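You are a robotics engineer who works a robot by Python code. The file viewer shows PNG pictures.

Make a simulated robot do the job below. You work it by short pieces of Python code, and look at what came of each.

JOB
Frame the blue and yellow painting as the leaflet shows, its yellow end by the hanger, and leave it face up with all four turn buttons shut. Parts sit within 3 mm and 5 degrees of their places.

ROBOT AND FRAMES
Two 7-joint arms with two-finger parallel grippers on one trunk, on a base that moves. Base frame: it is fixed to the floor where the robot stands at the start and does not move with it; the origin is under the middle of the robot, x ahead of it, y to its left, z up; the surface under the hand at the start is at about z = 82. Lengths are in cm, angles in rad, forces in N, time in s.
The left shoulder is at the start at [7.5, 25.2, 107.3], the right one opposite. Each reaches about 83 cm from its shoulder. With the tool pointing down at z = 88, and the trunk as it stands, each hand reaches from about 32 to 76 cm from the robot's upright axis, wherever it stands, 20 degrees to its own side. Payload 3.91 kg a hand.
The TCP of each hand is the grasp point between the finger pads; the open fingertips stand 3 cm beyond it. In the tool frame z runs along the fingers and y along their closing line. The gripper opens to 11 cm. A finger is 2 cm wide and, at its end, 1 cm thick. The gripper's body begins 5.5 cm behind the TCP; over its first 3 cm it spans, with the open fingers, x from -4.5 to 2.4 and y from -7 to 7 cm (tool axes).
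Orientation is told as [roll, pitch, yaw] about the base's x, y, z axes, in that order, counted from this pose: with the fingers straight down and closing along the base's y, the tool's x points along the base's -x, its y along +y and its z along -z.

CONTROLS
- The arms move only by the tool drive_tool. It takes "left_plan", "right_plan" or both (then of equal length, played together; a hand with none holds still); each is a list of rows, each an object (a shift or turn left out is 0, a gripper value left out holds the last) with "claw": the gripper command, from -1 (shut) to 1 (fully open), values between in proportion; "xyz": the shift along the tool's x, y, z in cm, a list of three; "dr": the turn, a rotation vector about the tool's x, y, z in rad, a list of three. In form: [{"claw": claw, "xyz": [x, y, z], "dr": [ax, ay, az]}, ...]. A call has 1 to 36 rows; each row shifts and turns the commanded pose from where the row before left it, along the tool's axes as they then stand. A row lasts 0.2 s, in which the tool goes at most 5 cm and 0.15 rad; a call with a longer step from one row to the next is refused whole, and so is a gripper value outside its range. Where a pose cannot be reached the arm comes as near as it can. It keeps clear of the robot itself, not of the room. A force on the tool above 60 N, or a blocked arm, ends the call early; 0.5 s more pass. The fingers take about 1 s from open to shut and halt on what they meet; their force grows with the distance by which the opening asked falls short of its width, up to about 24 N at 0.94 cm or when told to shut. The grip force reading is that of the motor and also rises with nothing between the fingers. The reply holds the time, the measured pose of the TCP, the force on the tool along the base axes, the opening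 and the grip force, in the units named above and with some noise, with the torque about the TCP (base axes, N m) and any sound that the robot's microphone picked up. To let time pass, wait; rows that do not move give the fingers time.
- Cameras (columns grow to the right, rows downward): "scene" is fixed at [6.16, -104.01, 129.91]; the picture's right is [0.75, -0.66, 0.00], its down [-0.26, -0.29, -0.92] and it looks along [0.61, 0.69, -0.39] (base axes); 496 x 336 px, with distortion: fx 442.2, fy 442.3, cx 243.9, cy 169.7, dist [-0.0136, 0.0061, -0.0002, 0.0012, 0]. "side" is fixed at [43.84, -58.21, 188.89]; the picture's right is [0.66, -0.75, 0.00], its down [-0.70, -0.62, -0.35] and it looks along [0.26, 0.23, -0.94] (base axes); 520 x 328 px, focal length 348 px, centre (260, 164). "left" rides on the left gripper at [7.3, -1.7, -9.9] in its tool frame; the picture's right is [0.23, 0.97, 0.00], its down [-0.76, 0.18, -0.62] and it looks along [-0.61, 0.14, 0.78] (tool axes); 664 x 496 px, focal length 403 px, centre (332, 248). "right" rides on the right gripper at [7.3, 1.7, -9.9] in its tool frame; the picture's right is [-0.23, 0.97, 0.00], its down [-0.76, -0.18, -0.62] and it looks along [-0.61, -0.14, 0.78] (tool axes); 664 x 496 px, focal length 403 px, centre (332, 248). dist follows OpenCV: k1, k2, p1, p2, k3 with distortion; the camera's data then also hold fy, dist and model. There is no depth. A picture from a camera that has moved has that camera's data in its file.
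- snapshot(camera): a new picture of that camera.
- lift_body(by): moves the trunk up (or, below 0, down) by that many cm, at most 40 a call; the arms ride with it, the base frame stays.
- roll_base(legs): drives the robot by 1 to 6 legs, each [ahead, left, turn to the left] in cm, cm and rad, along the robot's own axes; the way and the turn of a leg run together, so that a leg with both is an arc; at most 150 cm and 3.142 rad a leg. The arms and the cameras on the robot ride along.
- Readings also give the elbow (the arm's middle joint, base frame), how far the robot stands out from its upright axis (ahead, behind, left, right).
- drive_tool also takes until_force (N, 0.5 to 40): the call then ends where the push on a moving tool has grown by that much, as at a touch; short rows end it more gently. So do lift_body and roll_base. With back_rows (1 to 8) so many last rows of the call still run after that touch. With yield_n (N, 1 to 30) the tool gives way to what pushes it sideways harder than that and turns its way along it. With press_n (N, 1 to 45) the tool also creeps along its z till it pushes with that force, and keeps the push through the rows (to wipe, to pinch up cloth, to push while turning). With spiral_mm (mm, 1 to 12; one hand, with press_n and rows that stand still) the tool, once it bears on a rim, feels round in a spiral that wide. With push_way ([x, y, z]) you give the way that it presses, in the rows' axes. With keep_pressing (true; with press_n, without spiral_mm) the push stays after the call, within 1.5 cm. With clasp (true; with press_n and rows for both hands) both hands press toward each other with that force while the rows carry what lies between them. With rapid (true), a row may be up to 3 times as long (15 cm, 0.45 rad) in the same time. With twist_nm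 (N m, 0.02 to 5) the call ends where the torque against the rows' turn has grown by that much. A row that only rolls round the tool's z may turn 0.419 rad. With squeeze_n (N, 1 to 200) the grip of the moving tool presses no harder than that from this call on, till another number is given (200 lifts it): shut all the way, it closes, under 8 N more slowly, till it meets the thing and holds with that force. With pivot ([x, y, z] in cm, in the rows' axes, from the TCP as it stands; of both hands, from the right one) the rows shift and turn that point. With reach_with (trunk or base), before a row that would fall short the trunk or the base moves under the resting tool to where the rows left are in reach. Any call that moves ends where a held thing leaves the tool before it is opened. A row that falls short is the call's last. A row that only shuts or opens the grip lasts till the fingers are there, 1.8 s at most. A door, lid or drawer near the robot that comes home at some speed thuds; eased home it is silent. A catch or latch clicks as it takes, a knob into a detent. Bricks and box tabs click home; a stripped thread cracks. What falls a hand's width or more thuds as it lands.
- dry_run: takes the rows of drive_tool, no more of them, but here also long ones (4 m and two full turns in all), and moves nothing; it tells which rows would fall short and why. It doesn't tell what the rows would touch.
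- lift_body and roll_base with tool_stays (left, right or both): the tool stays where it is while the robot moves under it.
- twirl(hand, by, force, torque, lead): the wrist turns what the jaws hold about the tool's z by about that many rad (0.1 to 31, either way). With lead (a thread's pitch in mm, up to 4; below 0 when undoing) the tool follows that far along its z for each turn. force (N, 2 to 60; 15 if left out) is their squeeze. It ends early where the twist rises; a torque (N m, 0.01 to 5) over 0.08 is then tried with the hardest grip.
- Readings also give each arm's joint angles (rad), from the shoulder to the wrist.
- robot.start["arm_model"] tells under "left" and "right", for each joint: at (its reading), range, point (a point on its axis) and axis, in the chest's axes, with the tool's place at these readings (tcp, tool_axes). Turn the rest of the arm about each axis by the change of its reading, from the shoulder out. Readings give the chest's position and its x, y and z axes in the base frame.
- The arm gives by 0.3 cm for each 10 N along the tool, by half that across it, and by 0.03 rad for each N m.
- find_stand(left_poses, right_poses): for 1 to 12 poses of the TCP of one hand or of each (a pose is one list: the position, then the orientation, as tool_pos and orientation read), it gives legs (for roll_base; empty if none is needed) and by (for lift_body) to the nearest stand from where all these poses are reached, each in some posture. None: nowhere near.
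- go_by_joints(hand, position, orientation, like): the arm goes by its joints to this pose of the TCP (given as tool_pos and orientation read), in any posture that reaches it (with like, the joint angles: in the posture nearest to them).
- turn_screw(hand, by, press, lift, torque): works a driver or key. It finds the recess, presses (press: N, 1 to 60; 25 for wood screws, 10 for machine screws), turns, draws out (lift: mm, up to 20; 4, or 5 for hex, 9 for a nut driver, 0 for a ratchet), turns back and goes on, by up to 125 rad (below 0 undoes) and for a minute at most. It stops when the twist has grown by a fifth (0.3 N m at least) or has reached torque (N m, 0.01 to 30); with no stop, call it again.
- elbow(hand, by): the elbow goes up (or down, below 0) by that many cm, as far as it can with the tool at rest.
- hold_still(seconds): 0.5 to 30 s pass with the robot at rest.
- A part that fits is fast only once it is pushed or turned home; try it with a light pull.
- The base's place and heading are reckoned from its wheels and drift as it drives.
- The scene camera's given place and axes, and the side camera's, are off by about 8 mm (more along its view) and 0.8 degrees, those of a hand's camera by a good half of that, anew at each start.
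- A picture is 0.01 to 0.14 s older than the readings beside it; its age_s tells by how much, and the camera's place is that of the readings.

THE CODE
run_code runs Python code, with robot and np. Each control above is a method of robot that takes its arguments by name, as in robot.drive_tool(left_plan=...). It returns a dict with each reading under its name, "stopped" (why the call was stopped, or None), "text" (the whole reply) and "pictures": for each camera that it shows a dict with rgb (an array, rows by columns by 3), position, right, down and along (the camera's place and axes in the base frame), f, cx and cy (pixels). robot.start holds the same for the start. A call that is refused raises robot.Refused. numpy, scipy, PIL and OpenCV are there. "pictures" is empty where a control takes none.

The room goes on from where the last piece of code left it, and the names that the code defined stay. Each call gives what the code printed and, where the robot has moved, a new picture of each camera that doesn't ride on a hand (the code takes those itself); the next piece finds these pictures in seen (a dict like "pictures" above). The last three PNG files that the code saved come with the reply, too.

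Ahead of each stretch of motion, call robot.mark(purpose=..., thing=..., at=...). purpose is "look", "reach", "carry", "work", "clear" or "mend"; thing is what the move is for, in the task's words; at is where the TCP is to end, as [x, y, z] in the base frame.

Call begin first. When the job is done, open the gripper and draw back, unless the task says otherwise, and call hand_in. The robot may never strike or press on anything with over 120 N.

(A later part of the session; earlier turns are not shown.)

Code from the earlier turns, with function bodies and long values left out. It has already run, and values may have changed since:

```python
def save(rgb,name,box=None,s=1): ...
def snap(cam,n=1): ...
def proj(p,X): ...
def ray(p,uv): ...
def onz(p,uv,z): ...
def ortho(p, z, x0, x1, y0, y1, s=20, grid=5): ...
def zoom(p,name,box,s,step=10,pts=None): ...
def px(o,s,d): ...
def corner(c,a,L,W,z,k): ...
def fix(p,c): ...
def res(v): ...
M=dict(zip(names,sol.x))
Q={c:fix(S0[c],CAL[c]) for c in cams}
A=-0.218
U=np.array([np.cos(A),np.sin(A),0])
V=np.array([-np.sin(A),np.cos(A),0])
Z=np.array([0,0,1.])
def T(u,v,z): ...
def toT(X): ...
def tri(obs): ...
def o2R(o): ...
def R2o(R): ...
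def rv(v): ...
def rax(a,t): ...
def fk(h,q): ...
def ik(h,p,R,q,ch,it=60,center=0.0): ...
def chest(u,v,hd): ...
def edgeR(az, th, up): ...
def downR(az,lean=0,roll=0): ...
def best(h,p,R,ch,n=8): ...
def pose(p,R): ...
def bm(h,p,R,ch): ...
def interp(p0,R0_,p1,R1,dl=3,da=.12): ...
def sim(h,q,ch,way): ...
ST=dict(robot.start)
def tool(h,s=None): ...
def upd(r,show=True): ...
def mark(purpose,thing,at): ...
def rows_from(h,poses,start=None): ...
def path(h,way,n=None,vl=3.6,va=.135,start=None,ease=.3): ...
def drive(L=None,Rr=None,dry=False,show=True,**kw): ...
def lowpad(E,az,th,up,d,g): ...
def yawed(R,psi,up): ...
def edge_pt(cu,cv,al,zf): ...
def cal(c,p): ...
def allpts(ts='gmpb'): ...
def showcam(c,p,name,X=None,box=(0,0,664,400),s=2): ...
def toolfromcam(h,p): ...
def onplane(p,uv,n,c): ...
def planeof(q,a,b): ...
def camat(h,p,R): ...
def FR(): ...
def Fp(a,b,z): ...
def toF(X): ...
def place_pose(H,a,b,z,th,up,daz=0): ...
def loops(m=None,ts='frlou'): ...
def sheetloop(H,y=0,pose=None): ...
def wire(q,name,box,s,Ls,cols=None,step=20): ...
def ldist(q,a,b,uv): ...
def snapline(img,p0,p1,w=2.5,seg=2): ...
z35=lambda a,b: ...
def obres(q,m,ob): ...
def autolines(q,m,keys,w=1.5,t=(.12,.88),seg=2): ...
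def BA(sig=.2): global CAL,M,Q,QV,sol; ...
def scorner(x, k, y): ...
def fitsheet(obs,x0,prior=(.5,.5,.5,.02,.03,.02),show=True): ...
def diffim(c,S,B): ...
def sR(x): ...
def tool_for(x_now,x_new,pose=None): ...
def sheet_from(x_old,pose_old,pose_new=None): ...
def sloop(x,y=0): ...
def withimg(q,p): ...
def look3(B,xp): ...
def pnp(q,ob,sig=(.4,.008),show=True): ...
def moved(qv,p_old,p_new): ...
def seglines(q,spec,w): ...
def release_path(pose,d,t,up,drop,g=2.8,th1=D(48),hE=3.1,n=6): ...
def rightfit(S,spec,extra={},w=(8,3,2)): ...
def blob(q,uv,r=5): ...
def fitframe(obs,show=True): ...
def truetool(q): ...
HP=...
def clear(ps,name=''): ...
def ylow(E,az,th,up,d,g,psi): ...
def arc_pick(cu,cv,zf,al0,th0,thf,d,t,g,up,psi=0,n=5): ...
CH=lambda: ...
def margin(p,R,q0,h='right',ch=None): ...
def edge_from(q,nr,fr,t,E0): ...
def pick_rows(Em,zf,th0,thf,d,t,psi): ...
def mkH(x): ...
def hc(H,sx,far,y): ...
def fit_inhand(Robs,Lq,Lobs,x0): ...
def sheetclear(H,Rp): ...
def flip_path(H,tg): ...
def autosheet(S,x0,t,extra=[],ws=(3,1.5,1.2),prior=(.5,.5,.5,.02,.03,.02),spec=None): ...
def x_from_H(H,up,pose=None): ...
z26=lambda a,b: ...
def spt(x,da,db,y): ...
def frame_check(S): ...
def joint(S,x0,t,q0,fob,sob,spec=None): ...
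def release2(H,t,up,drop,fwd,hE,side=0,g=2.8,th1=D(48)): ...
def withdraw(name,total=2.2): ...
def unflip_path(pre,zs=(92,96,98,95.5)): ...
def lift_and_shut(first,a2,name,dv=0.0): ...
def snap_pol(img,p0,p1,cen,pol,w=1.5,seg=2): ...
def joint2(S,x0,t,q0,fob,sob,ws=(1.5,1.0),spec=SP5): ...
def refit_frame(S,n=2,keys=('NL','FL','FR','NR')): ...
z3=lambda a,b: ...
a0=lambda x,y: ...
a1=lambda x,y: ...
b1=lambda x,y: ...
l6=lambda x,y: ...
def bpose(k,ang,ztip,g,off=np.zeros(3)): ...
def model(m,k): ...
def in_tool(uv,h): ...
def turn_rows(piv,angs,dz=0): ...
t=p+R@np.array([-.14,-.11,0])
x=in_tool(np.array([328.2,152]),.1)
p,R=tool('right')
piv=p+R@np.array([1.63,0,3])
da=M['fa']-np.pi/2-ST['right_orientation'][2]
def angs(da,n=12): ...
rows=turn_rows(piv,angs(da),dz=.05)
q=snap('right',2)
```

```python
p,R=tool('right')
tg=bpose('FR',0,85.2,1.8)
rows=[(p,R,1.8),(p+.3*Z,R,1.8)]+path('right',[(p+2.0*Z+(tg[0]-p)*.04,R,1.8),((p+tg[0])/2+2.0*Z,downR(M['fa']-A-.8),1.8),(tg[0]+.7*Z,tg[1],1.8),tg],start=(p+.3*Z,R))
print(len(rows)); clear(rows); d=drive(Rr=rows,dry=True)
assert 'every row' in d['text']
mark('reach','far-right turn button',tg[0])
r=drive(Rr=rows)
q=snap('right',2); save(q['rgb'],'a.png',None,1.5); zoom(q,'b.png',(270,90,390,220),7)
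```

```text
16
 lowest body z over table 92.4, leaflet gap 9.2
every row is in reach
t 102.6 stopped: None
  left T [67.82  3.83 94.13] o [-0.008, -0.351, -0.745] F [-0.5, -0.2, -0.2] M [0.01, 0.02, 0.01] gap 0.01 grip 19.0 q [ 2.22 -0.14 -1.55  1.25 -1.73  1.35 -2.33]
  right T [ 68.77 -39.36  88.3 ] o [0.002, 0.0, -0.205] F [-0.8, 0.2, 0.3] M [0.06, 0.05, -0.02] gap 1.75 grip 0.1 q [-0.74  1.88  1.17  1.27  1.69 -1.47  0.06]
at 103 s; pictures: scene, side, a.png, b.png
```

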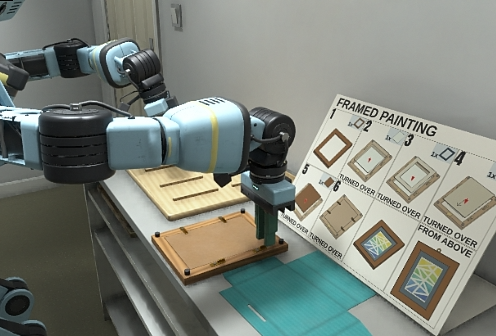

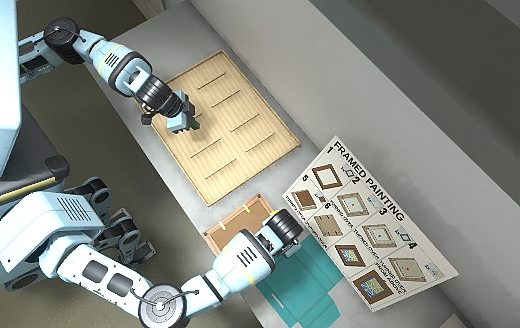

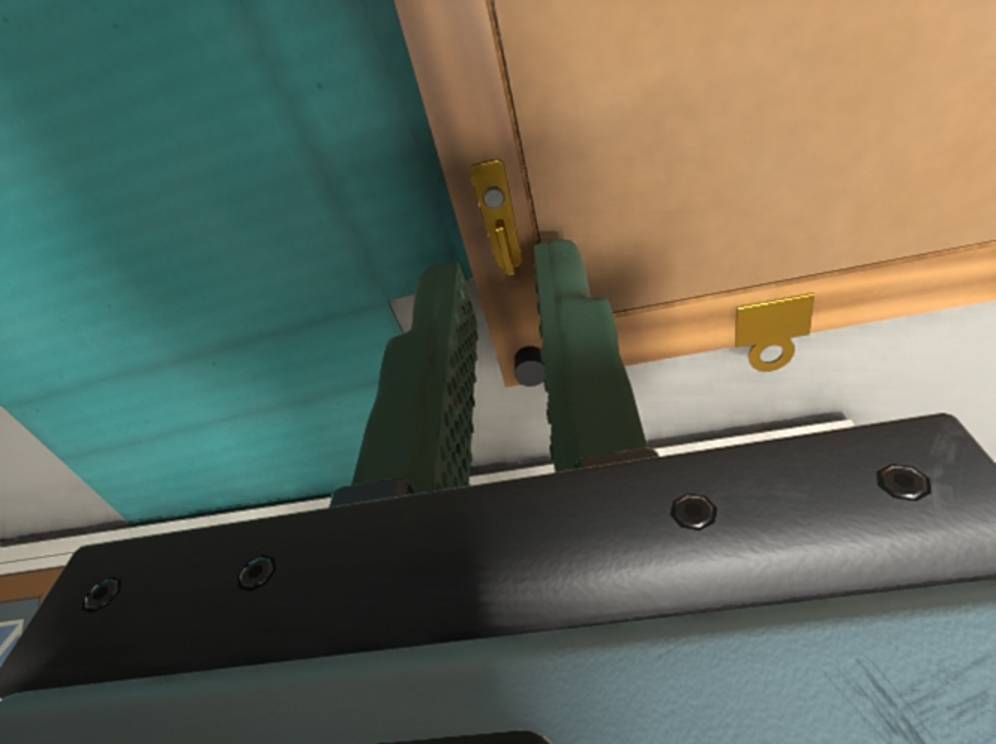

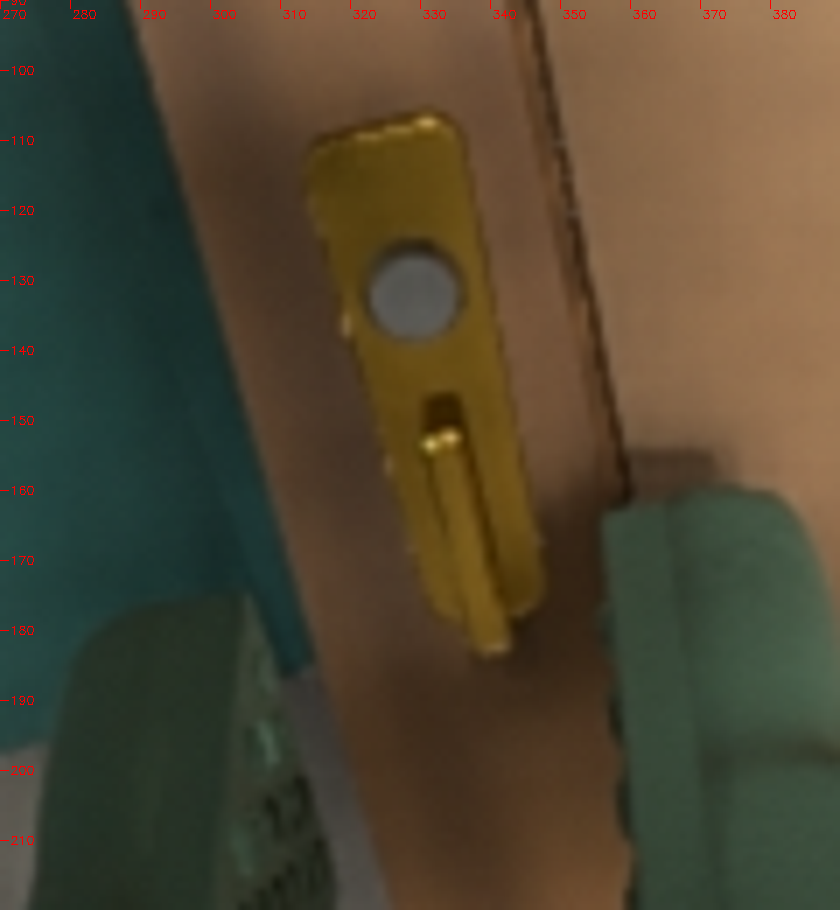

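```python
p,R=tool('right'); x=in_tool(np.array([329,132.6]),1.62); print(x,toF(p+R@x))
t=p+R@np.array([x[0]-1.62,x[1]-.02,0]); t[2]=86.85
mark('reach','far-right turn button',t)
r=drive(Rr=[(p+(t-p)*.55,R,1.8),(t,R,1.2),(t,R,1.2)],until_force=6)
q=snap('right',2); zoom(q,'b.png',(270,90,390,220),7)
```

```text
[1.657 0.089 4.62 ] [ 4.38  -7.312 83.68 ]
t 103.5 stopped: None
  left T [67.82  3.83 94.14] o [-0.008, -0.351, -0.745] F [-0.1, 0.3, 0.0] M [0.02, -0.01, 0.0] gap 0.01 grip 18.5 q [ 2.22 -0.14 -1.55  1.25 -1.73  1.35 -2.33]
  right T [ 68.75 -39.23  86.83] o [0.001, -0.001, -0.206] F [-0.8, 0.1, 0.6] M [0.0, 0.04, 0.01] gap 1.19 grip 0.0 q [-0.76  1.88  1.16  1.28  1.7  -1.44  0.07]
at 104 s; pictures: scene, side, b.png
```

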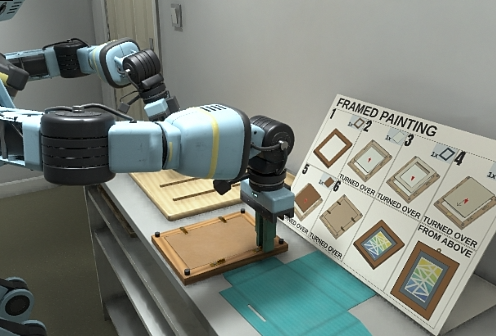

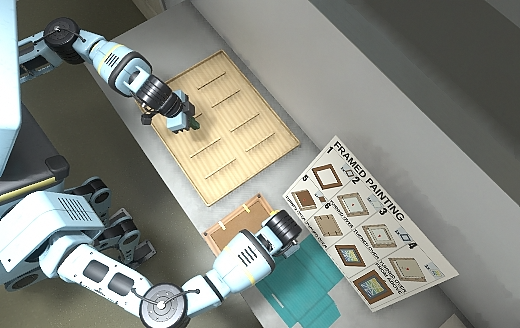

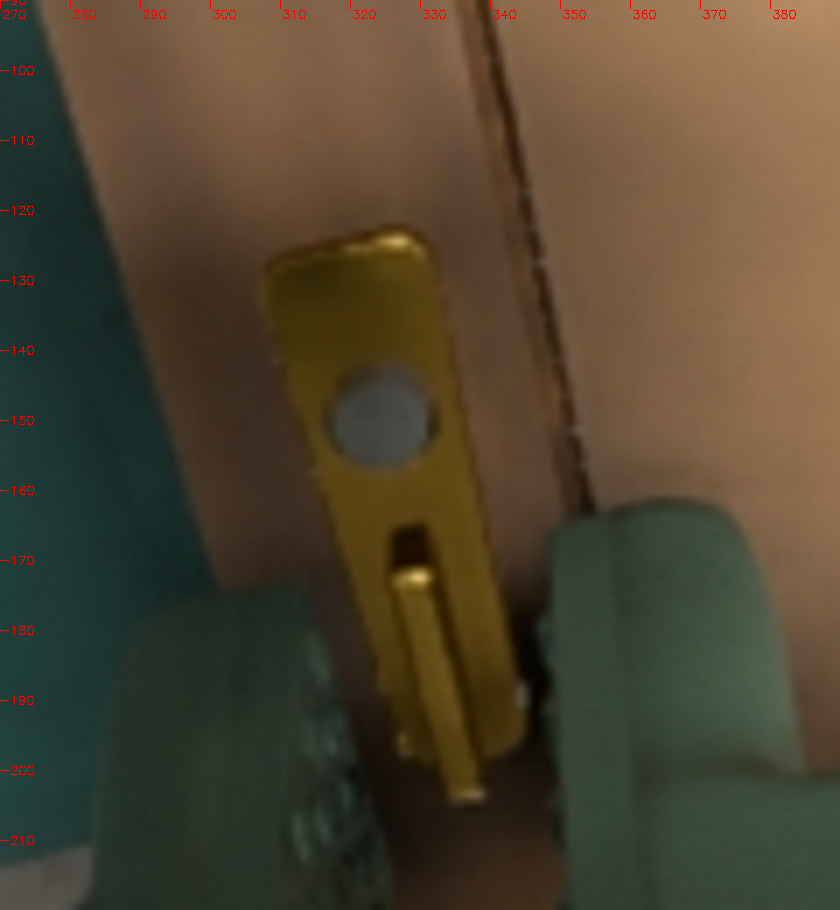

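```python
p,R=tool('right'); x=in_tool(np.array([324.4,150.3]),.15); print(x)
piv=p+R@np.array([1.65,0,3]); da=M['fa']+np.pi/2-ST['right_orientation'][2]
rows=turn_rows(piv,angs(da),dz=.03); clear(rows); d=drive(Rr=rows,dry=True); assert 'every row' in d['text']
mark('work','far-right turn button',rows[-1][0])
r=upd(robot.drive_tool(right_plan=[{'claw':-1}]))
p,R=tool('right'); piv=p+R@np.array([1.65,0,3]); da=M['fa']+np.pi/2-ST['right_orientation'][2]
rows=turn_rows(piv,angs(da),dz=.03)
r=drive(Rr=rows,twist_nm=.25)
q=snap('right',2); save(q['rgb'],'a.png',None,1.5)
```

```text
[ 1.647 -0.074  3.15 ]
 lowest body z over table 92.4, leaflet gap 8.0
every row is in reach
t 104.1 stopped: None
  left T [67.82  3.84 94.14] o [-0.008, -0.351, -0.745] F [0.4, 0.7, -1.0] M [-0.02, -0.01, -0.01] gap 0.01 grip 18.9 q [ 2.22 -0.14 -1.55  1.25 -1.73  1.35 -2.33]
  right T [ 68.71 -39.2   86.86] o [0.001, -0.001, -0.206] F [0.0, 0.1, -0.5] M [-0.01, -0.01, 0.02] gap 0.7 grip 24.1 q [-0.76  1.88  1.16  1.28  1.7  -1.44  0.07]
t 106.9 stopped: None
  left T [67.76  3.85 94.16] o [-0.008, -0.353, -0.745] F [0.4, -0.5, -0.7] M [-0.03, 0.05, -0.03] gap 0.01 grip 18.5 q [ 2.22 -0.14 -1.55  1.25 -1.73  1.36 -2.33]
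  right T [ 67.04 -37.66  86.92] o [0.007, 0.002, 1.369] F [-1.3, 0.3, 3.1] M [-0.04, 0.05, -0.05] gap 0.16 grip 24.4 q [-0.72  1.84  1.14  1.4   1.67 -1.45 -1.43]
at 107 s; pictures: scene, side, a.png
```

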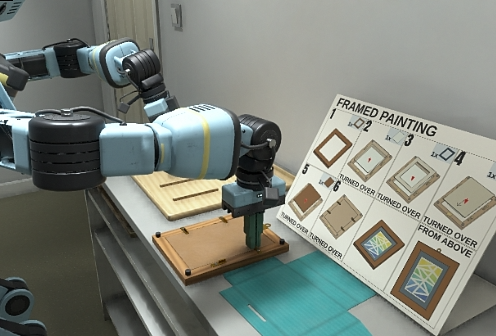

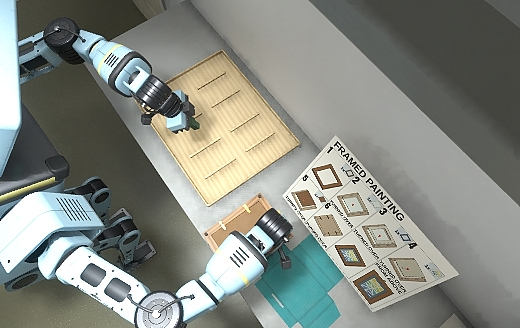

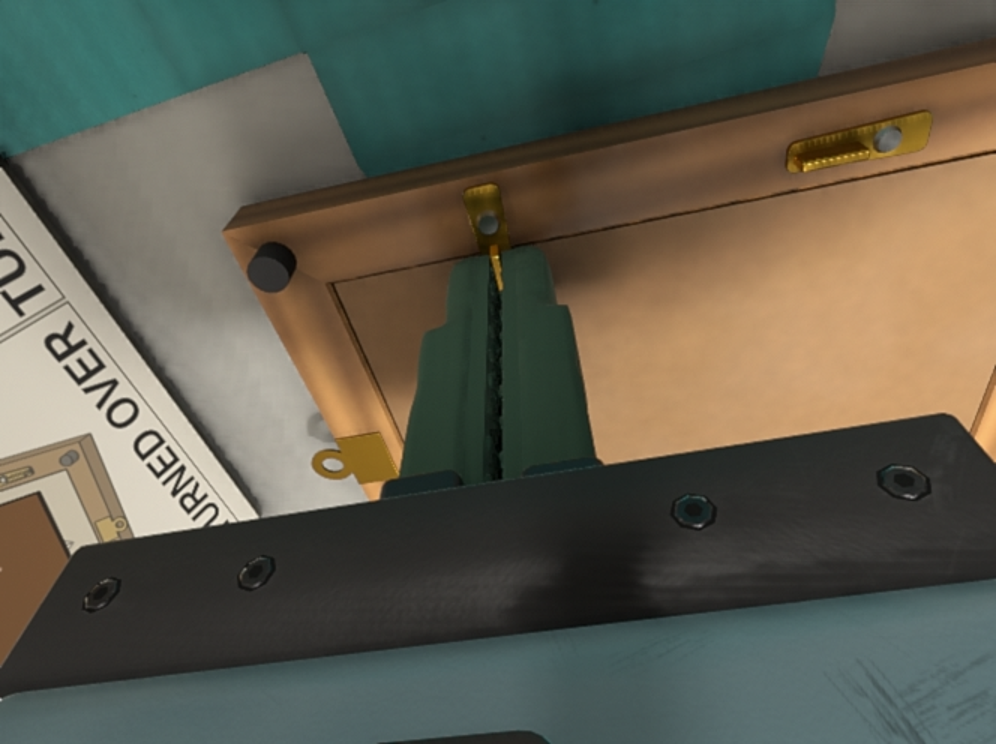

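```python
p,R=tool('right'); x=in_tool(np.array([888,139])/1.5,.2); print(x,toF(p+R@x))
tg=bpose('NR',0,85.2,1.8,off=-.05*U+.06*V)
rows=[(p+.05*Z,R,1.8),(p+.3*Z,R,1.8)]+path('right',[(p+2.0*Z+(tg[0]-p)*.04,R,1.8),((p+tg[0])/2+2.0*Z,downR(M['fa']-A+.8),1.8),(tg[0]+.7*Z,tg[1],1.8),tg],start=(p+.3*Z,R))
print(len(rows)); clear(rows); d=drive(Rr=rows,dry=True)
assert 'every row' in d['text']
mark('reach','near-right turn button',tg[0])
r=drive(Rr=rows)
q=snap('right',2); save(q['rgb'],'a.png',None,1.5); zoom(q,'b.png',(270,90,390,220),7)
```

```text
[1.6  8.94 3.2 ] [-4.626 -7.315 83.786]
16
 lowest body z over table 92.4, leaflet gap 9.0
every row is in reach
t 111.1 stopped: None
  left T [67.81  3.83 94.14] o [-0.008, -0.351, -0.745] F [-0.7, 0.9, -0.7] M [0.04, -0.03, -0.01] gap 0.01 grip 18.6 q [ 2.22 -0.14 -1.55  1.25 -1.73  1.36 -2.33]
  right T [ 59.91 -39.45  87.95] o [0.004, -0.011, -0.207] F [-0.3, -0.1, 0.0] M [-0.01, 0.04, -0.01] gap 1.76 grip 0.2 q [-0.53  1.58  1.06  1.66  1.58 -1.54  0.17]
at 111 s; pictures: scene, side, a.png, b.png
```

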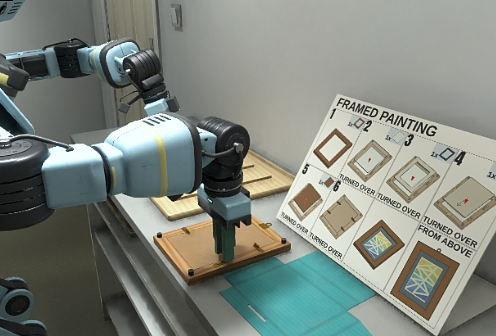

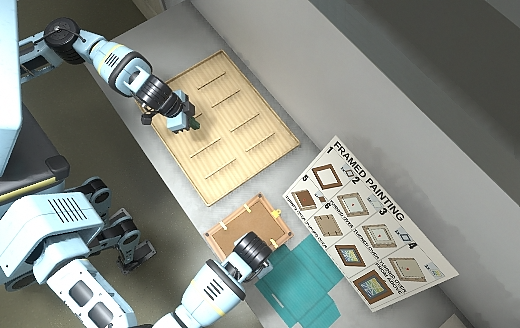

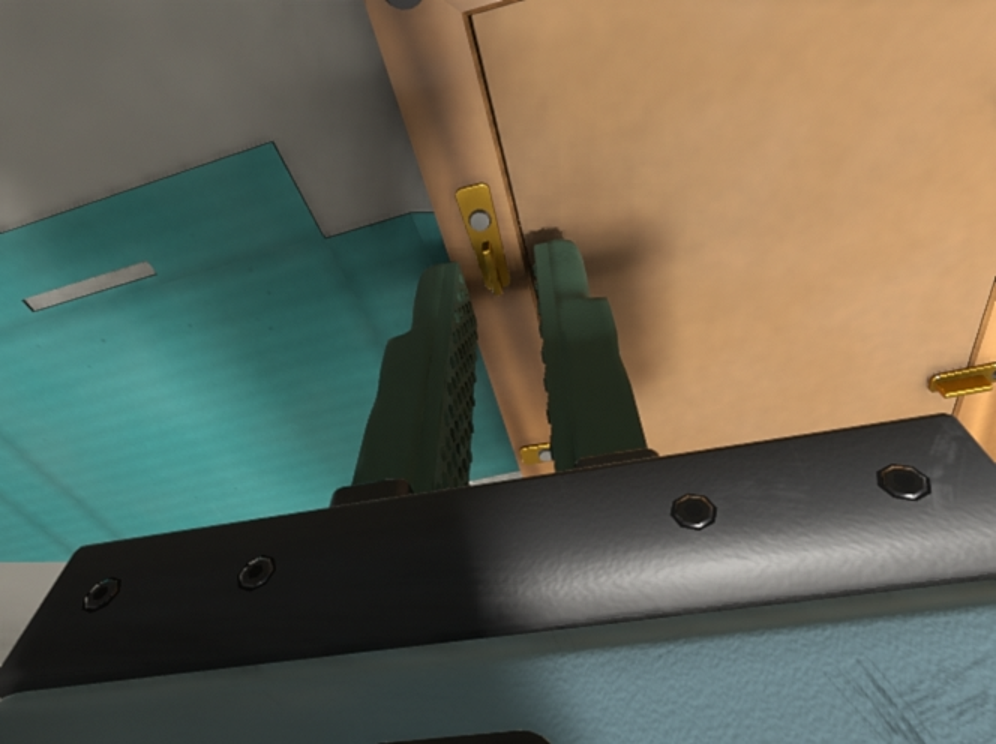

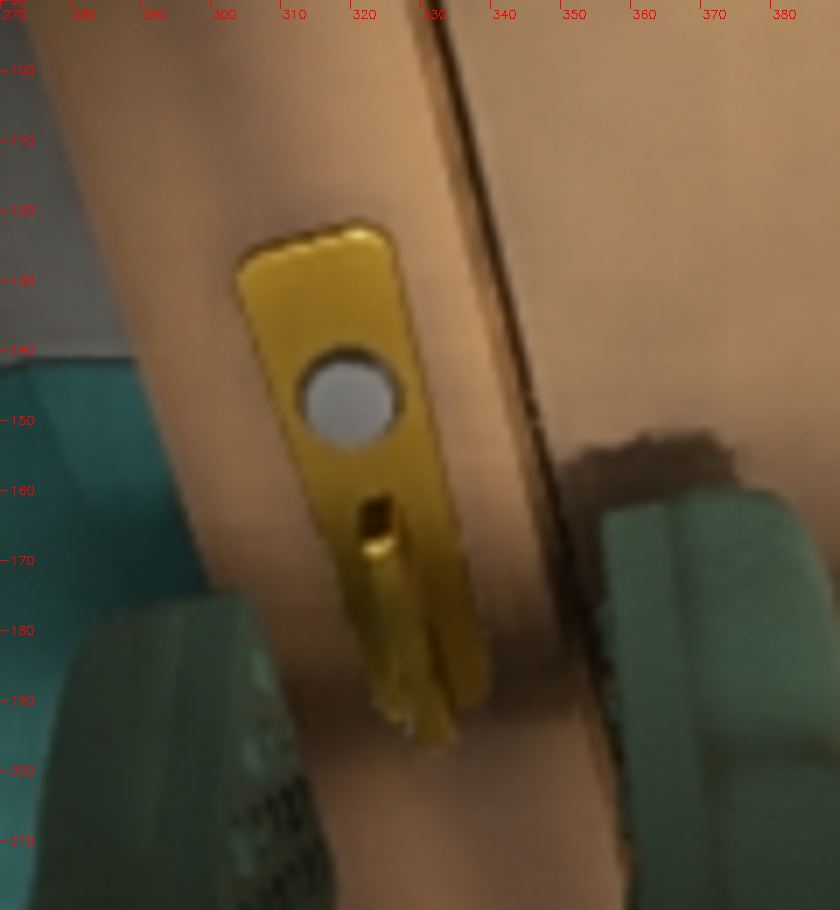

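```python
p,R=tool('right'); x=in_tool(np.array([320,147.7]),1.25); print(x,toF(p+R@x))
s=p+R@x
R1=downR(M['fa']-A)
t=s-R1@np.array([1.6,0.0,0]); t[2]=86.85
print(toT(t)-toT(p))
mark('reach','near-right turn button',t)
r=drive(Rr=[(p+(t-p)*.55,R1,1.8),(t,R1,1.2),(t,R1,1.2)],until_force=6)
q=snap('right',2); zoom(q,'b.png',(270,90,390,220),7)
```

```text
[ 1.296 -0.351  4.25 ] [-4.074 -7.704 83.685]
[ 0.355 -0.325 -1.1  ]
t 112.0 stopped: None
  left T [67.81  3.83 94.14] o [-0.008, -0.351, -0.745] F [-0.7, 1.0, 0.4] M [0.03, 0.02, 0.0] gap 0.01 grip 18.6 q [ 2.22 -0.14 -1.55  1.25 -1.73  1.36 -2.33]
  right T [ 60.13 -39.7   86.84] o [0.002, 0.002, -0.207] F [-0.8, 1.2, 0.1] M [0.02, -0.01, 0.01] gap 1.15 grip 0.0 q [-0.55  1.6   1.04  1.63  1.58 -1.51  0.15]
at 112 s; pictures: scene, side, b.png
```

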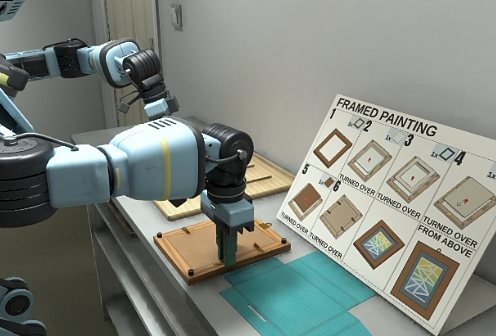

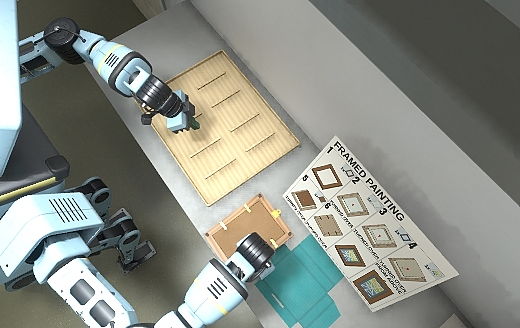

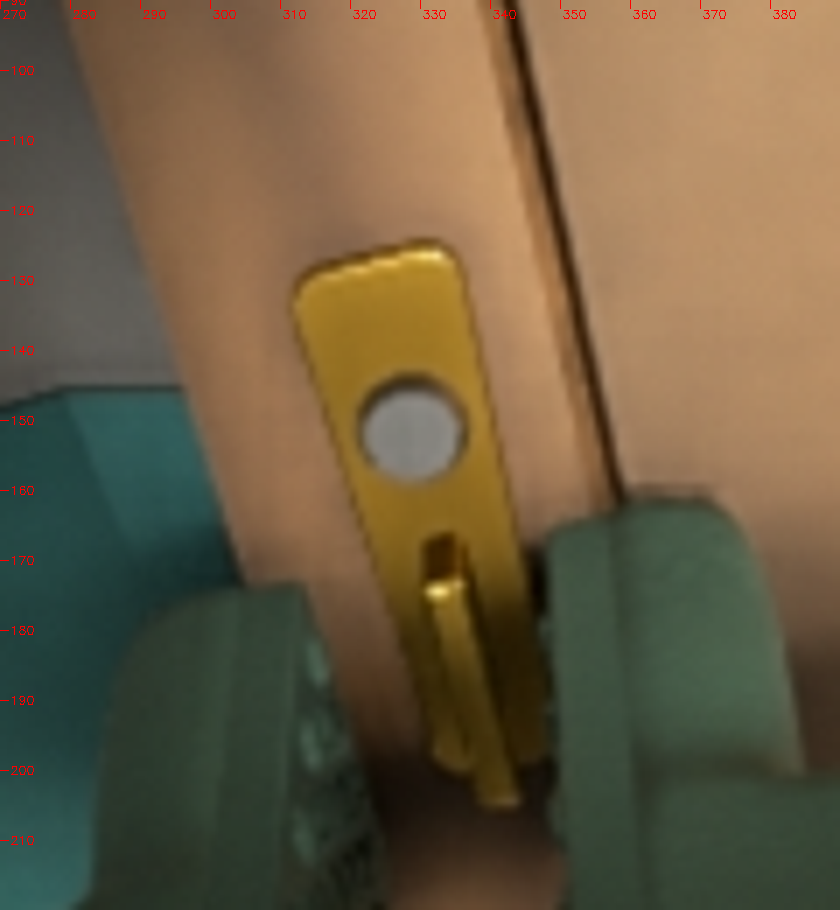

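```python
p,R=tool('right')
piv=p+R@np.array([1.6,0,3]); da=M['fa']+np.pi/2-ST['right_orientation'][2]
rows=turn_rows(piv,angs(da),dz=.05); clear(rows); d=drive(Rr=rows,dry=True); assert 'every row' in d['text']
mark('work','near-right turn button',rows[-1][0])
r=upd(robot.drive_tool(right_plan=[{'claw':-1}]))
p,R=tool('right'); piv=p+R@np.array([1.6,0,3]); da=M['fa']+np.pi/2-ST['right_orientation'][2]
rows=turn_rows(piv,angs(da),dz=.05)
r=drive(Rr=rows,twist_nm=.25)
q=snap('right',2); save(q['rgb'],'a.png',None,1.5)
```

```text
lowest body z over table 92.4, leaflet gap 15.5
every row is in reach
t 112.6 stopped: None
  left T [67.82  3.84 94.14] o [-0.008, -0.351, -0.745] F [0.5, -0.8, 0.8] M [0.04, 0.0, 0.02] gap 0.01 grip 18.9 q [ 2.22 -0.14 -1.55  1.25 -1.73  1.36 -2.33]
  right T [ 60.24 -39.66  86.86] o [0.0, 0.001, -0.204] F [0.7, 0.2, 1.3] M [0.0, -0.01, 0.06] gap 0.16 grip 24.0 q [-0.55  1.6   1.04  1.62  1.58 -1.51  0.15]
t 115.4 stopped: None
  left T [67.82  3.82 94.14] o [-0.008, -0.351, -0.745] F [-0.6, -0.2, 0.0] M [-0.01, 0.0, 0.0] gap 0.01 grip 18.4 q [ 2.22 -0.14 -1.55  1.25 -1.73  1.36 -2.33]
  right T [ 58.67 -38.21  86.95] o [0.008, 0.003, 1.367] F [0.8, 0.5, -1.3] M [-0.01, -0.04, -0.02] gap 0.16 grip 23.8 q [-0.45  1.55  0.97  1.73  1.55 -1.55 -1.36]
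at 115 s; pictures: scene, side, a.png
```

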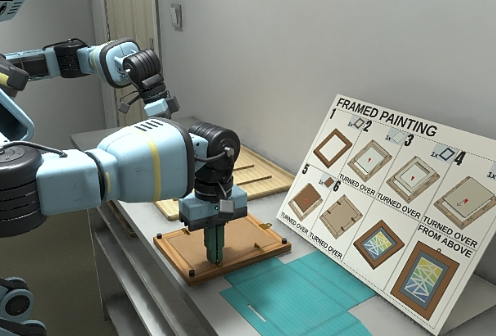

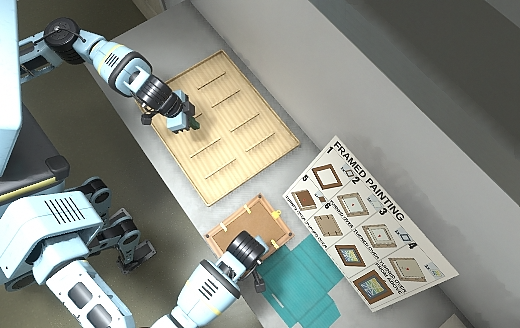

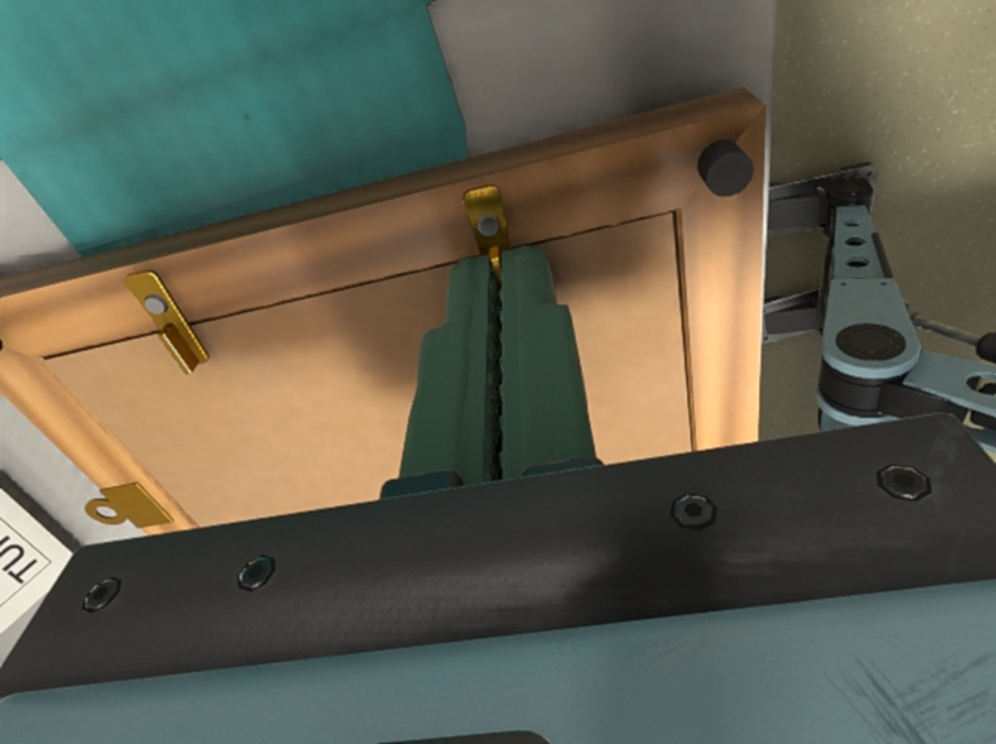

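```python
print(HP)
q0=np.array(ST['right_joint angles'])
def flipR(phi,th,az=0):
    return edgeR(az,th,-1)@rv([0,0,phi])
def seq(sg,thm=.9):
    f=lambda ph: ph if sg>0 else np.pi-ph
    return [('hook',T(75.3,-32,85.6),downR(0)),('pull',T(70.7,-32,85.6),downR(0)),('up',T(66,-32,92),downR(0)),
     ('mid',T(50,-32,93),flipR(f(.5),.8)),('pre',T(43,-32,82.5),flipR(f(0),0)),('grasp',T(47,-32,82.5),flipR(f(0),0)),
     ('lift',T(50,-32,92),flipR(f(0.2),.35)),('r45',T(53,-32,103),flipR(f(.8),thm*.8)),('r90',T(54,-32,107),flipR(f(1.57),thm)),('r135',T(54,-32,103),flipR(f(2.35),thm*.8)),
     ('low',T(53,-32,92),flipR(f(2.95),.35)),('place',T(52.5,-32,85),flipR(f(np.pi),.08)),('ramp',T(52,-32,87),flipR(f(np.pi),.75))]
for sg in(1,-1):
    print(sg); sim('right',q0,CH(),seq(sg))
```

```text
[((-2.4, -7, -10.5), 0), ((-2.4, -7, -5.5), 0), ((-2.4, 7, -10.5), 0), ((-2.4, 7, -5.5), 0), ((2.4, -7, -10.5), 0), ((2.4, -7, -5.5), 0), ((2.4, 7, -10.5), 0), ((2.4, 7, -5.5), 0), ((-4.7, -2, -10), 0), ((-4.7, -2, -5.5), 0), ((-4.7, 2, -10), 0), ((-4.7, 2, -5.5), 0), ((8.3, 1.9, -11.2), 2.2), ((0, 0, -19), 7)]
1
   hook [-0.65  2.2   0.79  1.13  1.99 -1.25  0.12] min 0.36 err 0.0 elbow [ 46. -33. 113.]
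   pull [-0.52  2.06  0.73  1.39  1.88 -1.24  0.24] min 0.44 err 0.0 elbow [ 42. -36. 114.]
   up [-0.25  1.9   0.69  1.6   1.8  -1.43  0.32] min 0.56 err 0.0 elbow [ 36. -39. 115.]
   mid [-0.21  0.76  1.18  2.47  1.21 -1.39 -0.87] min 0.04 err 0.0 elbow [ 11. -35.  91.]
   pre [-0.15 -0.11  1.02  2.22  1.96 -0.77 -2.94] min 0.0 err 0.035 elbow [  3. -10.  81.]
   grasp [-0.03 -0.07  0.98  2.21  1.78 -0.76 -2.82] min 0.13 err 0.0 elbow [  6. -11.  79.]
   lift [-0.15  0.38  1.08  2.49  1.16 -0.93 -1.54] min 0.02 err 0.0 elbow [  6. -25.  83.]
   r45 [-0.04  1.01  1.3   2.4   1.34 -1.53 -0.43] min 0.0 err 0.021 elbow [ 18. -39.  94.]
   r90 [-0.15  1.26  1.43  2.24  1.51 -1.67  0.43] min 0.13 err 0.0 elbow [ 21. -42. 102.]
   r135 [-0.22  1.06  1.38  2.38  1.36 -1.41  1.15] min 0.14 err 0.0 elbow [ 16. -40.  97.]
   low [-0.13  0.49  0.99  2.45  1.05 -0.88  1.33] min 0.05 err 0.0 elbow [  8. -28.  84.]
   place [-0.18  0.28  0.78  2.26  1.45 -0.39  0.81] min 0.11 err 0.0 elbow [  5. -22.  83.]
   ramp [-0.18  0.66  0.95  2.41  1.02 -1.2   1.69] min 0.1 err 0.0 elbow [ 10. -33.  88.]
-1
   hook [-0.65  2.2   0.79  1.13  1.99 -1.25  0.12] min 0.36 err 0.0 elbow [ 46. -33. 113.]
   pull [-0.52  2.06  0.73  1.39  1.88 -1.24  0.24] min 0.44 err 0.0 elbow [ 42. -36. 114.]
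   up [-0.25  1.9   0.69  1.6   1.8  -1.43  0.32] min 0.56 err 0.0 elbow [ 36. -39. 115.]
   mid [-0.14  0.74  1.16  2.47  1.2  -1.44  1.25] min 0.04 err 0.0 elbow [ 11. -35.  89.]
   pre [-0.06 -0.16  1.08  2.22  1.88 -0.86  0.25] min 0.02 err 0.0 elbow [ 5. -8. 79.]
   grasp [-0.02 -0.07  0.99  2.21  1.78 -0.76  0.32] min 0.29 err 0.0 elbow [  6. -11.  79.]
   lift [-0.16  0.39  1.08  2.49  1.16 -0.91  1.21] min 0.02 err 0.0 elbow [  6. -26.  84.]
   r45 [-0.28  1.04  1.44  2.4   1.38 -1.4   1.14] min 0.01 err 0.0 elbow [ 15. -40.  97.]
   r90 [-0.33  1.26  1.58  2.24  1.53 -1.61  0.43] min 0.14 err 0.0 elbow [ 20. -42. 103.]
   r135 [-0.36  1.07  1.47  2.38  1.38 -1.34 -0.39] min 0.14 err 0.0 elbow [ 15. -41.  99.]
   low [-0.41  0.64  1.01  2.45  0.96 -0.62 -1.19] min 0.03 err 0.0 elbow [  5. -33.  92.]
   place [-0.43  0.55  0.68  2.26  0.81 -0.02 -1.54] min 0.1 err 0.0 elbow [  3. -30.  90.]
   ramp [-0.48  0.81  1.03  2.41  1.02 -0.96 -1.28] min 0.1 err 0.0 elbow [  8. -36.  95.]
at 115 s; pictures: none, as the robot has not moved
```

```python
print(toT(np.array(ST['robot x, y, heading'][:2]+[0])),ST['robot x, y, heading'][2]-A, chest(13.17,15.57,.083)[0],CH()[0])
qup=np.array([-0.25,1.9,0.69,1.6,1.8,-1.43,0.32])
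for st in[(0,14.5,.083),(-2,10,.083),(0,5,0),(-3,14,.083)]:
  for sg in(1,-1):
    print(st,sg); sim('right',qup,chest(*st),seq(sg)[3:])
```

```text
[13.165 15.566  0.   ] 0.08299999999999999 [ 22.034  11.726 108.45 ] [ 22.08  11.33 108.45]
(0, 14.5, 0.083) 1
   mid [-0.05  1.22  0.78  2.18  1.08 -1.16 -0.61] min 0.34 err 0.0 elbow [  9. -42.  98.]
   pre [-0.23  0.54  0.53  2.13  0.3   0.04 -1.14] min 0.2 err 0.0 elbow [ -7. -30.  86.]
   grasp [-0.09  0.58  0.47  2.06  0.3  -0.02 -1.14] min 0.42 err 0.0 elbow [ -3. -30.  84.]
   lift [-0.11  0.95  0.71  2.26  0.68 -0.68 -0.88] min 0.26 err 0.0 elbow [  3. -39.  92.]
   r45 [ 0.14  1.39  0.8   2.09  1.22 -1.23 -0.29] min 0.25 err 0.0 elbow [ 13. -43. 103.]
   r90 [ 0.18  1.62  0.79  1.91  1.46 -1.34  0.46] min 0.45 err 0.0 elbow [ 16. -43. 110.]
   r135 [ 0.15  1.42  0.76  2.05  1.22 -1.19  1.27] min 0.46 err 0.0 elbow [ 13. -43. 104.]
   low [ 0.16  0.88  0.57  2.18  0.72 -0.79  1.71] min 0.33 err 0.0 elbow [  7. -37.  88.]
   place [ 0.14  0.6   0.45  2.04  0.68 -0.3   1.61] min 0.36 err 0.0 elbow [  3. -30.  82.]
   ramp [ 0.29  0.96  0.47  2.11  0.87 -1.18  1.87] min 0.38 err 0.0 elbow [ 10. -38.  89.]
(0, 14.5, 0.083) -1
   mid [-0.04  1.22  0.78  2.18  1.08 -1.16  1.54] min 0.34 err 0.0 elbow [  9. -42.  98.]
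   pre [-0.26  0.58  0.51  2.13  1.1   0.08  1.23] min 0.25 err 0.0 elbow [ -7. -31.  87.]
   grasp [-0.07  0.55  0.48  2.06  1.08 -0.05  1.19] min 0.42 err 0.0 elbow [ -3. -30.  83.]
   lift [ 0.25  0.64  0.68  2.26  0.81 -0.97  1.44] min 0.26 err 0.0 elbow [  6. -31.  82.]
   r45 [ 0.35  1.34  0.64  2.09  1.19 -1.29  1.23] min 0.26 err 0.0 elbow [ 13. -42. 101.]
   r90 [ 0.33  1.63  0.62  1.91  1.47 -1.33  0.46] min 0.45 err 0.0 elbow [ 16. -43. 111.]
   r135 [ 0.3   1.4   0.64  2.06  1.21 -1.23 -0.3 ] min 0.46 err 0.0 elbow [ 14. -43. 103.]
   low [ 0.05  0.98  0.58  2.18  0.67 -0.7  -0.89] min 0.32 err 0.0 elbow [  6. -39.  91.]
   place [ 0.07  0.72  0.41  2.04  0.31 -0.24 -1.07] min 0.36 err 0.0 elbow [  3. -33.  85.]
   ramp [-0.13  1.27  0.61  2.11  0.91 -0.88 -0.99] min 0.38 err 0.0 elbow [  9. -42.  99.]
(-2, 10, 0.083) 1
   mid [-0.06  1.41  0.67  2.21  1.01 -1.08 -0.35] min 0.3 err 0.0 elbow [ 10. -47. 103.]
   pre [-0.13  0.49  0.41  2.19 -0.31 -0.09 -0.63] min 0.15 err 0.0 elbow [ -7. -32.  83.]
   grasp [ 0.    0.56  0.34  2.11 -0.3  -0.14 -0.62] min 0.36 err 0.0 elbow [ -3. -34.  82.]
   lift [-0.14  1.16  0.57  2.31  0.35 -0.7  -0.42] min 0.21 err 0.0 elbow [  5. -46.  97.]
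   r45 [ 0.05  1.56  0.78  2.12  1.19 -1.13 -0.08] min 0.2 err 0.0 elbow [ 13. -47. 108.]
   r90 [ 0.07  1.76  0.81  1.93  1.47 -1.25  0.6 ] min 0.42 err 0.0 elbow [ 16. -46. 114.]
   r135 [ 0.03  1.6   0.77  2.08  1.19 -1.09  1.48] min 0.43 err 0.0 elbow [ 14. -47. 109.]
   low [ 0.09  1.19  0.38  2.22  0.38 -0.72  2.3 ] min 0.29 err 0.0 elbow [  8. -46.  96.]
   place [ 0.19  0.68  0.27  2.08  0.08 -0.35  2.22] min 0.32 err 0.0 elbow [  3. -36.  83.]
   ramp [ 0.36  1.17  0.21  2.14  0.79 -1.07  2.18] min 0.34 err 0.0 elbow [ 11. -45.  95.]
(-2, 10, 0.083) -1
   mid [-0.07  1.41  0.68  2.21  1.02 -1.07  1.79] min 0.3 err 0.0 elbow [ 10. -47. 103.]
   pre [-0.1   0.44  0.44  2.19  0.4  -0.09  1.77] min 0.19 err 0.0 elbow [ -7. -31.  82.]
   grasp [ 0.05  0.46  0.39  2.11  0.4  -0.15  1.75] min 0.36 err 0.0 elbow [ -3. -31.  80.]
   lift [ 0.2   0.84  0.48  2.31  0.57 -0.88  1.83] min 0.21 err 0.0 elbow [  5. -40.  87.]
   r45 [ 0.29  1.55  0.54  2.12  1.19 -1.13  1.46] min 0.22 err 0.0 elbow [ 13. -47. 108.]
   r90 [ 0.28  1.81  0.55  1.93  1.52 -1.17  0.61] min 0.42 err 0.0 elbow [ 15. -46. 116.]
   r135 [ 0.32  1.61  0.47  2.08  1.2  -1.07 -0.07] min 0.43 err 0.0 elbow [ 14. -47. 109.]
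   low [ 0.11  1.17  0.37  2.22  0.4  -0.73 -0.5 ] min 0.28 err 0.0 elbow [  8. -45.  95.]
   place [ 0.16  0.78  0.23  2.08 -0.16 -0.35 -0.61] min 0.32 err 0.0 elbow [  3. -39.  85.]
   ramp [-0.07  1.49  0.41  2.14  0.78 -0.82 -0.66] min 0.34 err 0.0 elbow [ 12. -47. 105.]
(0, 5, 0) 1
   mid [-0.15  1.74  0.61  2.3   0.92 -0.96  0.04] min 0.21 err 0.0 elbow [ 14. -53. 111.]
   pre [-0.86  1.92  0.27  2.28 -1.03 -1.49  0.81] min 0.05 err 0.0 elbow [ 20. -51. 106.]
   grasp [-0.84  2.02  0.31  2.2  -0.92 -1.47  0.87] min 0.27 err 0.0 elbow [ 23. -50. 107.]
   lift [ 0.06  1.87  0.01  2.4  -0.17 -0.88  0.6 ] min 0.11 err 0.0 elbow [ 15. -52. 114.]
   r45 [ 0.39  2.31  0.05  2.2   1.14 -0.5   0.55] min 0.11 err 0.0 elbow [ 14. -44. 129.]
   r90 [ 0.3   2.2   0.36  2.01  1.68 -0.84  0.79] min 0.27 err 0.0 elbow [ 15. -46. 127.]
   r135 [ 0.23  2.01  0.37  2.17  1.18 -0.8   1.87] min 0.34 err 0.0 elbow [ 15. -50. 121.]
   low [-0.59  1.71  0.79  2.31 -0.   -0.84  3.  ] min 0.0 err 0.045 elbow [ 14. -53. 108.]
   place [-1.15  1.8   1.14  2.2  -0.7  -1.08  3.  ] min 0.0 err 0.726 elbow [ 18. -52. 105.]
   ramp [-0.84  1.75  1.12  2.23  0.64 -0.89  2.79] min 0.0 err 0.6 elbow [ 16. -52. 108.]
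(0, 5, 0) -1
   mid [-0.21  1.73  0.67  2.3   0.92 -0.97  2.17] min 0.21 err 0.0 elbow [ 14. -53. 111.]
   pre [-0.05  0.48  0.19  2.28 -0.49 -0.21  2.56] min 0.08 err 0.0 elbow [ -7. -36.  82.]
   grasp [ 0.1   0.5   0.14  2.2  -0.34 -0.25  2.42] min 0.27 err 0.0 elbow [ -2. -36.  80.]
   lift [ 0.37  1.05  0.08  2.4   0.29 -0.94  2.24] min 0.11 err 0.0 elbow [  8. -49.  91.]
   r45 [ 1.38  1.19 -0.41  2.2   1.01 -1.47  1.51] min 0.12 err 0.0 elbow [ 19. -51. 100.]
   r90 [ 1.81  1.13 -0.71  2.01  1.22 -1.66  0.69] min 0.34 err 0.0 elbow [ 23. -49. 105.]
   r135 [ 1.75  1.31 -0.87  2.17  1.06 -1.31  0.04] min 0.34 err 0.0 elbow [ 18. -52. 105.]
   low [ 1.37  1.46 -1.11  2.31  0.08 -0.84  0.09] min 0.19 err 0.0 elbow [ 13. -53. 104.]
   place [ 1.13  1.35 -1.22  2.16 -0.75 -0.91  0.43] min 0.23 err 0.0 elbow [ 14. -52. 100.]
   ramp [ 1.5   1.4  -1.16  2.23  0.66 -0.97 -0.49] min 0.25 err 0.0 elbow [ 15. -52. 103.]
(-3, 14, 0.083) 1
   mid [-0.05  1.36  0.7   2.1   1.09 -1.05 -0.52] min 0.42 err 0.0 elbow [  8. -43. 102.]
   pre [-0.12  0.56  0.48  2.09  0.04 -0.02 -0.89] min 0.26 err 0.0 elbow [ -7. -30.  84.]
   grasp [ 0.02  0.61  0.4   2.01  0.04 -0.07 -0.89] min 0.46 err 0.0 elbow [ -3. -31.  83.]
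   lift [-0.11  1.11  0.62  2.19  0.55 -0.62 -0.65] min 0.32 err 0.0 elbow [  3. -41.  95.]
   r45 [ 0.07  1.52  0.77  2.    1.24 -1.1  -0.23] min 0.32 err 0.0 elbow [ 11. -43. 107.]
   r90 [ 0.09  1.73  0.79  1.82  1.5  -1.24  0.46] min 0.53 err 0.0 elbow [ 14. -42. 113.]
   r135 [ 0.06  1.56  0.75  1.97  1.25 -1.06  1.33] min 0.54 err 0.0 elbow [ 12. -43. 108.]
   low [ 0.12  1.11  0.44  2.11  0.58 -0.66  2.03] min 0.41 err 0.0 elbow [  6. -41.  94.]
   place [ 0.21  0.71  0.34  1.97  0.36 -0.27  1.98] min 0.43 err 0.0 elbow [  3. -33.  83.]
   ramp [ 0.3   1.19  0.29  2.03  0.89 -1.    2.05] min 0.45 err 0.0 elbow [  9. -41.  96.]
(-3, 14, 0.083) -1
   mid [-0.07  1.37  0.71  2.1   1.09 -1.05  1.62] min 0.42 err 0.0 elbow [  8. -43. 102.]
   pre [-0.11  0.55  0.48  2.09  0.72 -0.03  1.55] min 0.3 err 0.0 elbow [ -7. -30.  84.]
   grasp [ 0.04  0.56  0.42  2.01  0.71 -0.09  1.54] min 0.46 err 0.0 elbow [ -3. -30.  82.]
   lift [ 0.22  0.82  0.55  2.19  0.72 -0.84  1.65] min 0.32 err 0.0 elbow [  4. -36.  86.]
   r45 [ 0.28  1.5   0.58  2.    1.23 -1.12  1.3 ] min 0.33 err 0.0 elbow [ 12. -43. 106.]
   r90 [ 0.26  1.77  0.58  1.82  1.54 -1.18  0.47] min 0.54 err 0.0 elbow [ 14. -42. 114.]
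   r135 [ 0.29  1.55  0.53  1.97  1.25 -1.07 -0.24] min 0.54 err 0.0 elbow [ 12. -43. 108.]
   low [ 0.1   1.14  0.45  2.11  0.56 -0.64 -0.69] min 0.4 err 0.0 elbow [  6. -41.  95.]
   place [ 0.17  0.79  0.3   1.97  0.1  -0.25 -0.83] min 0.43 err 0.0 elbow [  3. -35.  85.]
   ramp [-0.13  1.44  0.52  2.03  0.9  -0.77 -0.86] min 0.45 err 0.0 elbow [ 10. -43. 104.]
at 115 s; pictures: none, as the robot has not moved
```

```python
S={c:snap(c,3) for c in ('scene','side','right')}
M0=dict(M)
sc=withimg(Q['scene'],S['scene']); sd_=withimg(Q['side'],S['side'])
wire(sc,'a.png',(135,185,305,290),6,loops(ts='fr')); wire(sd_,'b.png',(190,180,305,290),8,loops(ts='fr'))
```

```text
at 115 s; pictures: a.png, b.png
```

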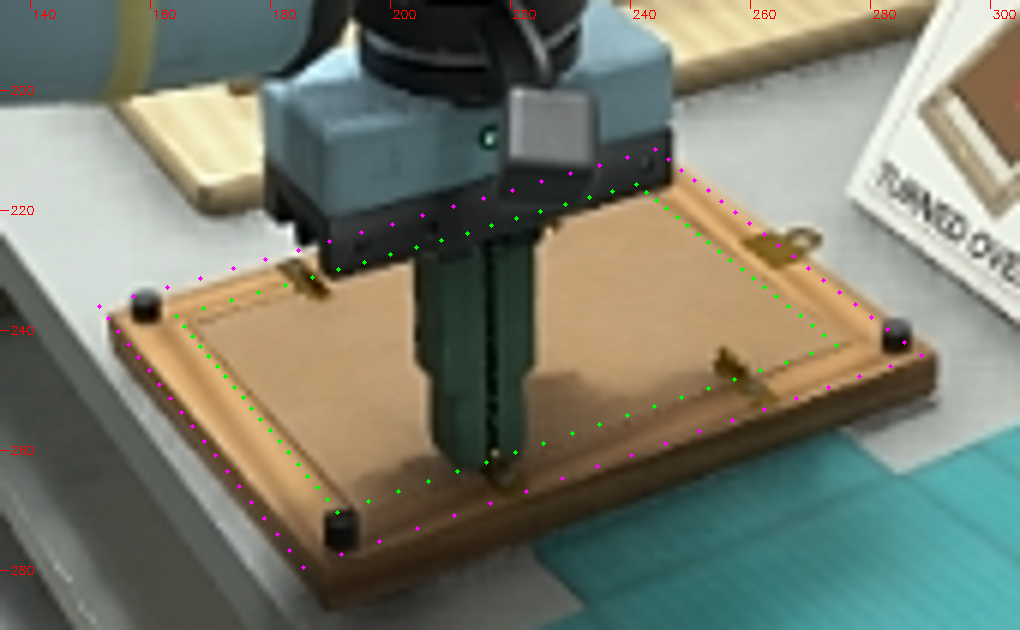

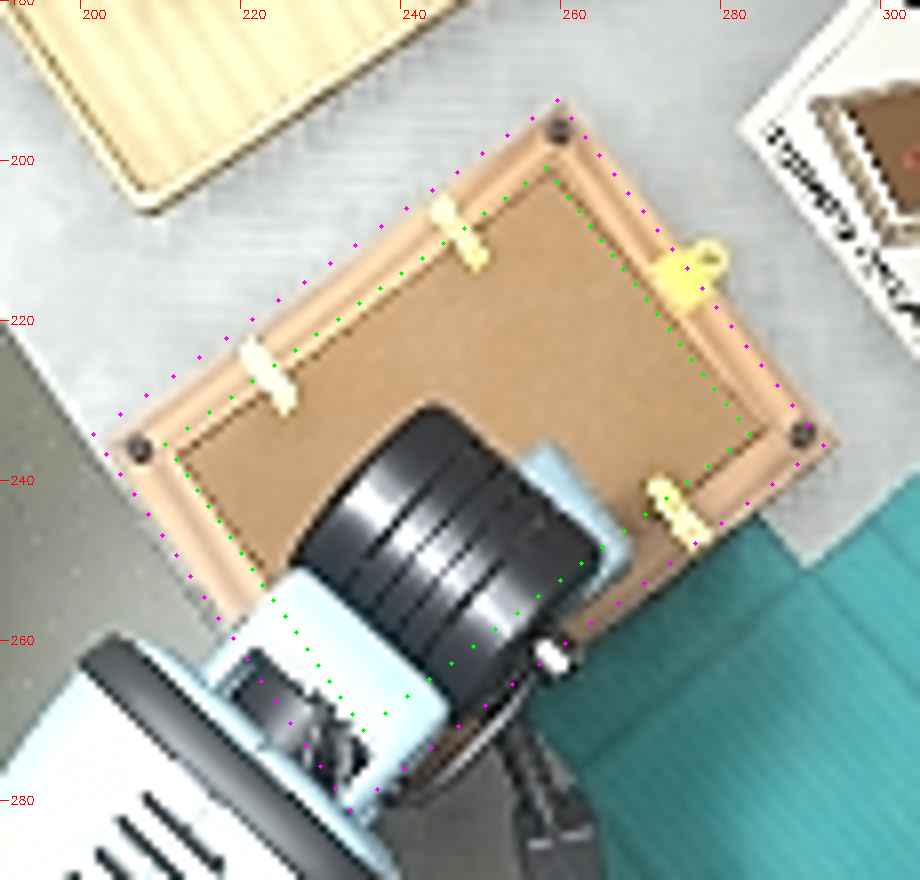

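```python
def P_(px,box,s): return np.array([box[0]+px[0]/s,box[1]+px[1]/s])
bs=(190,180,305,290); bc=(135,185,305,290)
ob1={'kNL':P_((140,450),bs,8),'kFL':P_((559,129),bs,8),'kFR':P_((803,434),bs,8)}
ob2={'kNL':P_((146,296),bc,6),'kNR':P_((341,516),bc,6),'kFR':P_((897,325),bc,6)}
fitframe([(sd_,ob1,.35),(sc,ob2,.4)])
print(toT(FR()[0]),M['fa']-A)
wire(sc,'a.png',bc,6,loops(ts='fr'))
```

```text
frame [ 62.979 -32.448] 0.034 rms 0.77
[ 62.979 -32.448   0.   ] 0.03396452104183684
at 115 s; pictures: a.png
```

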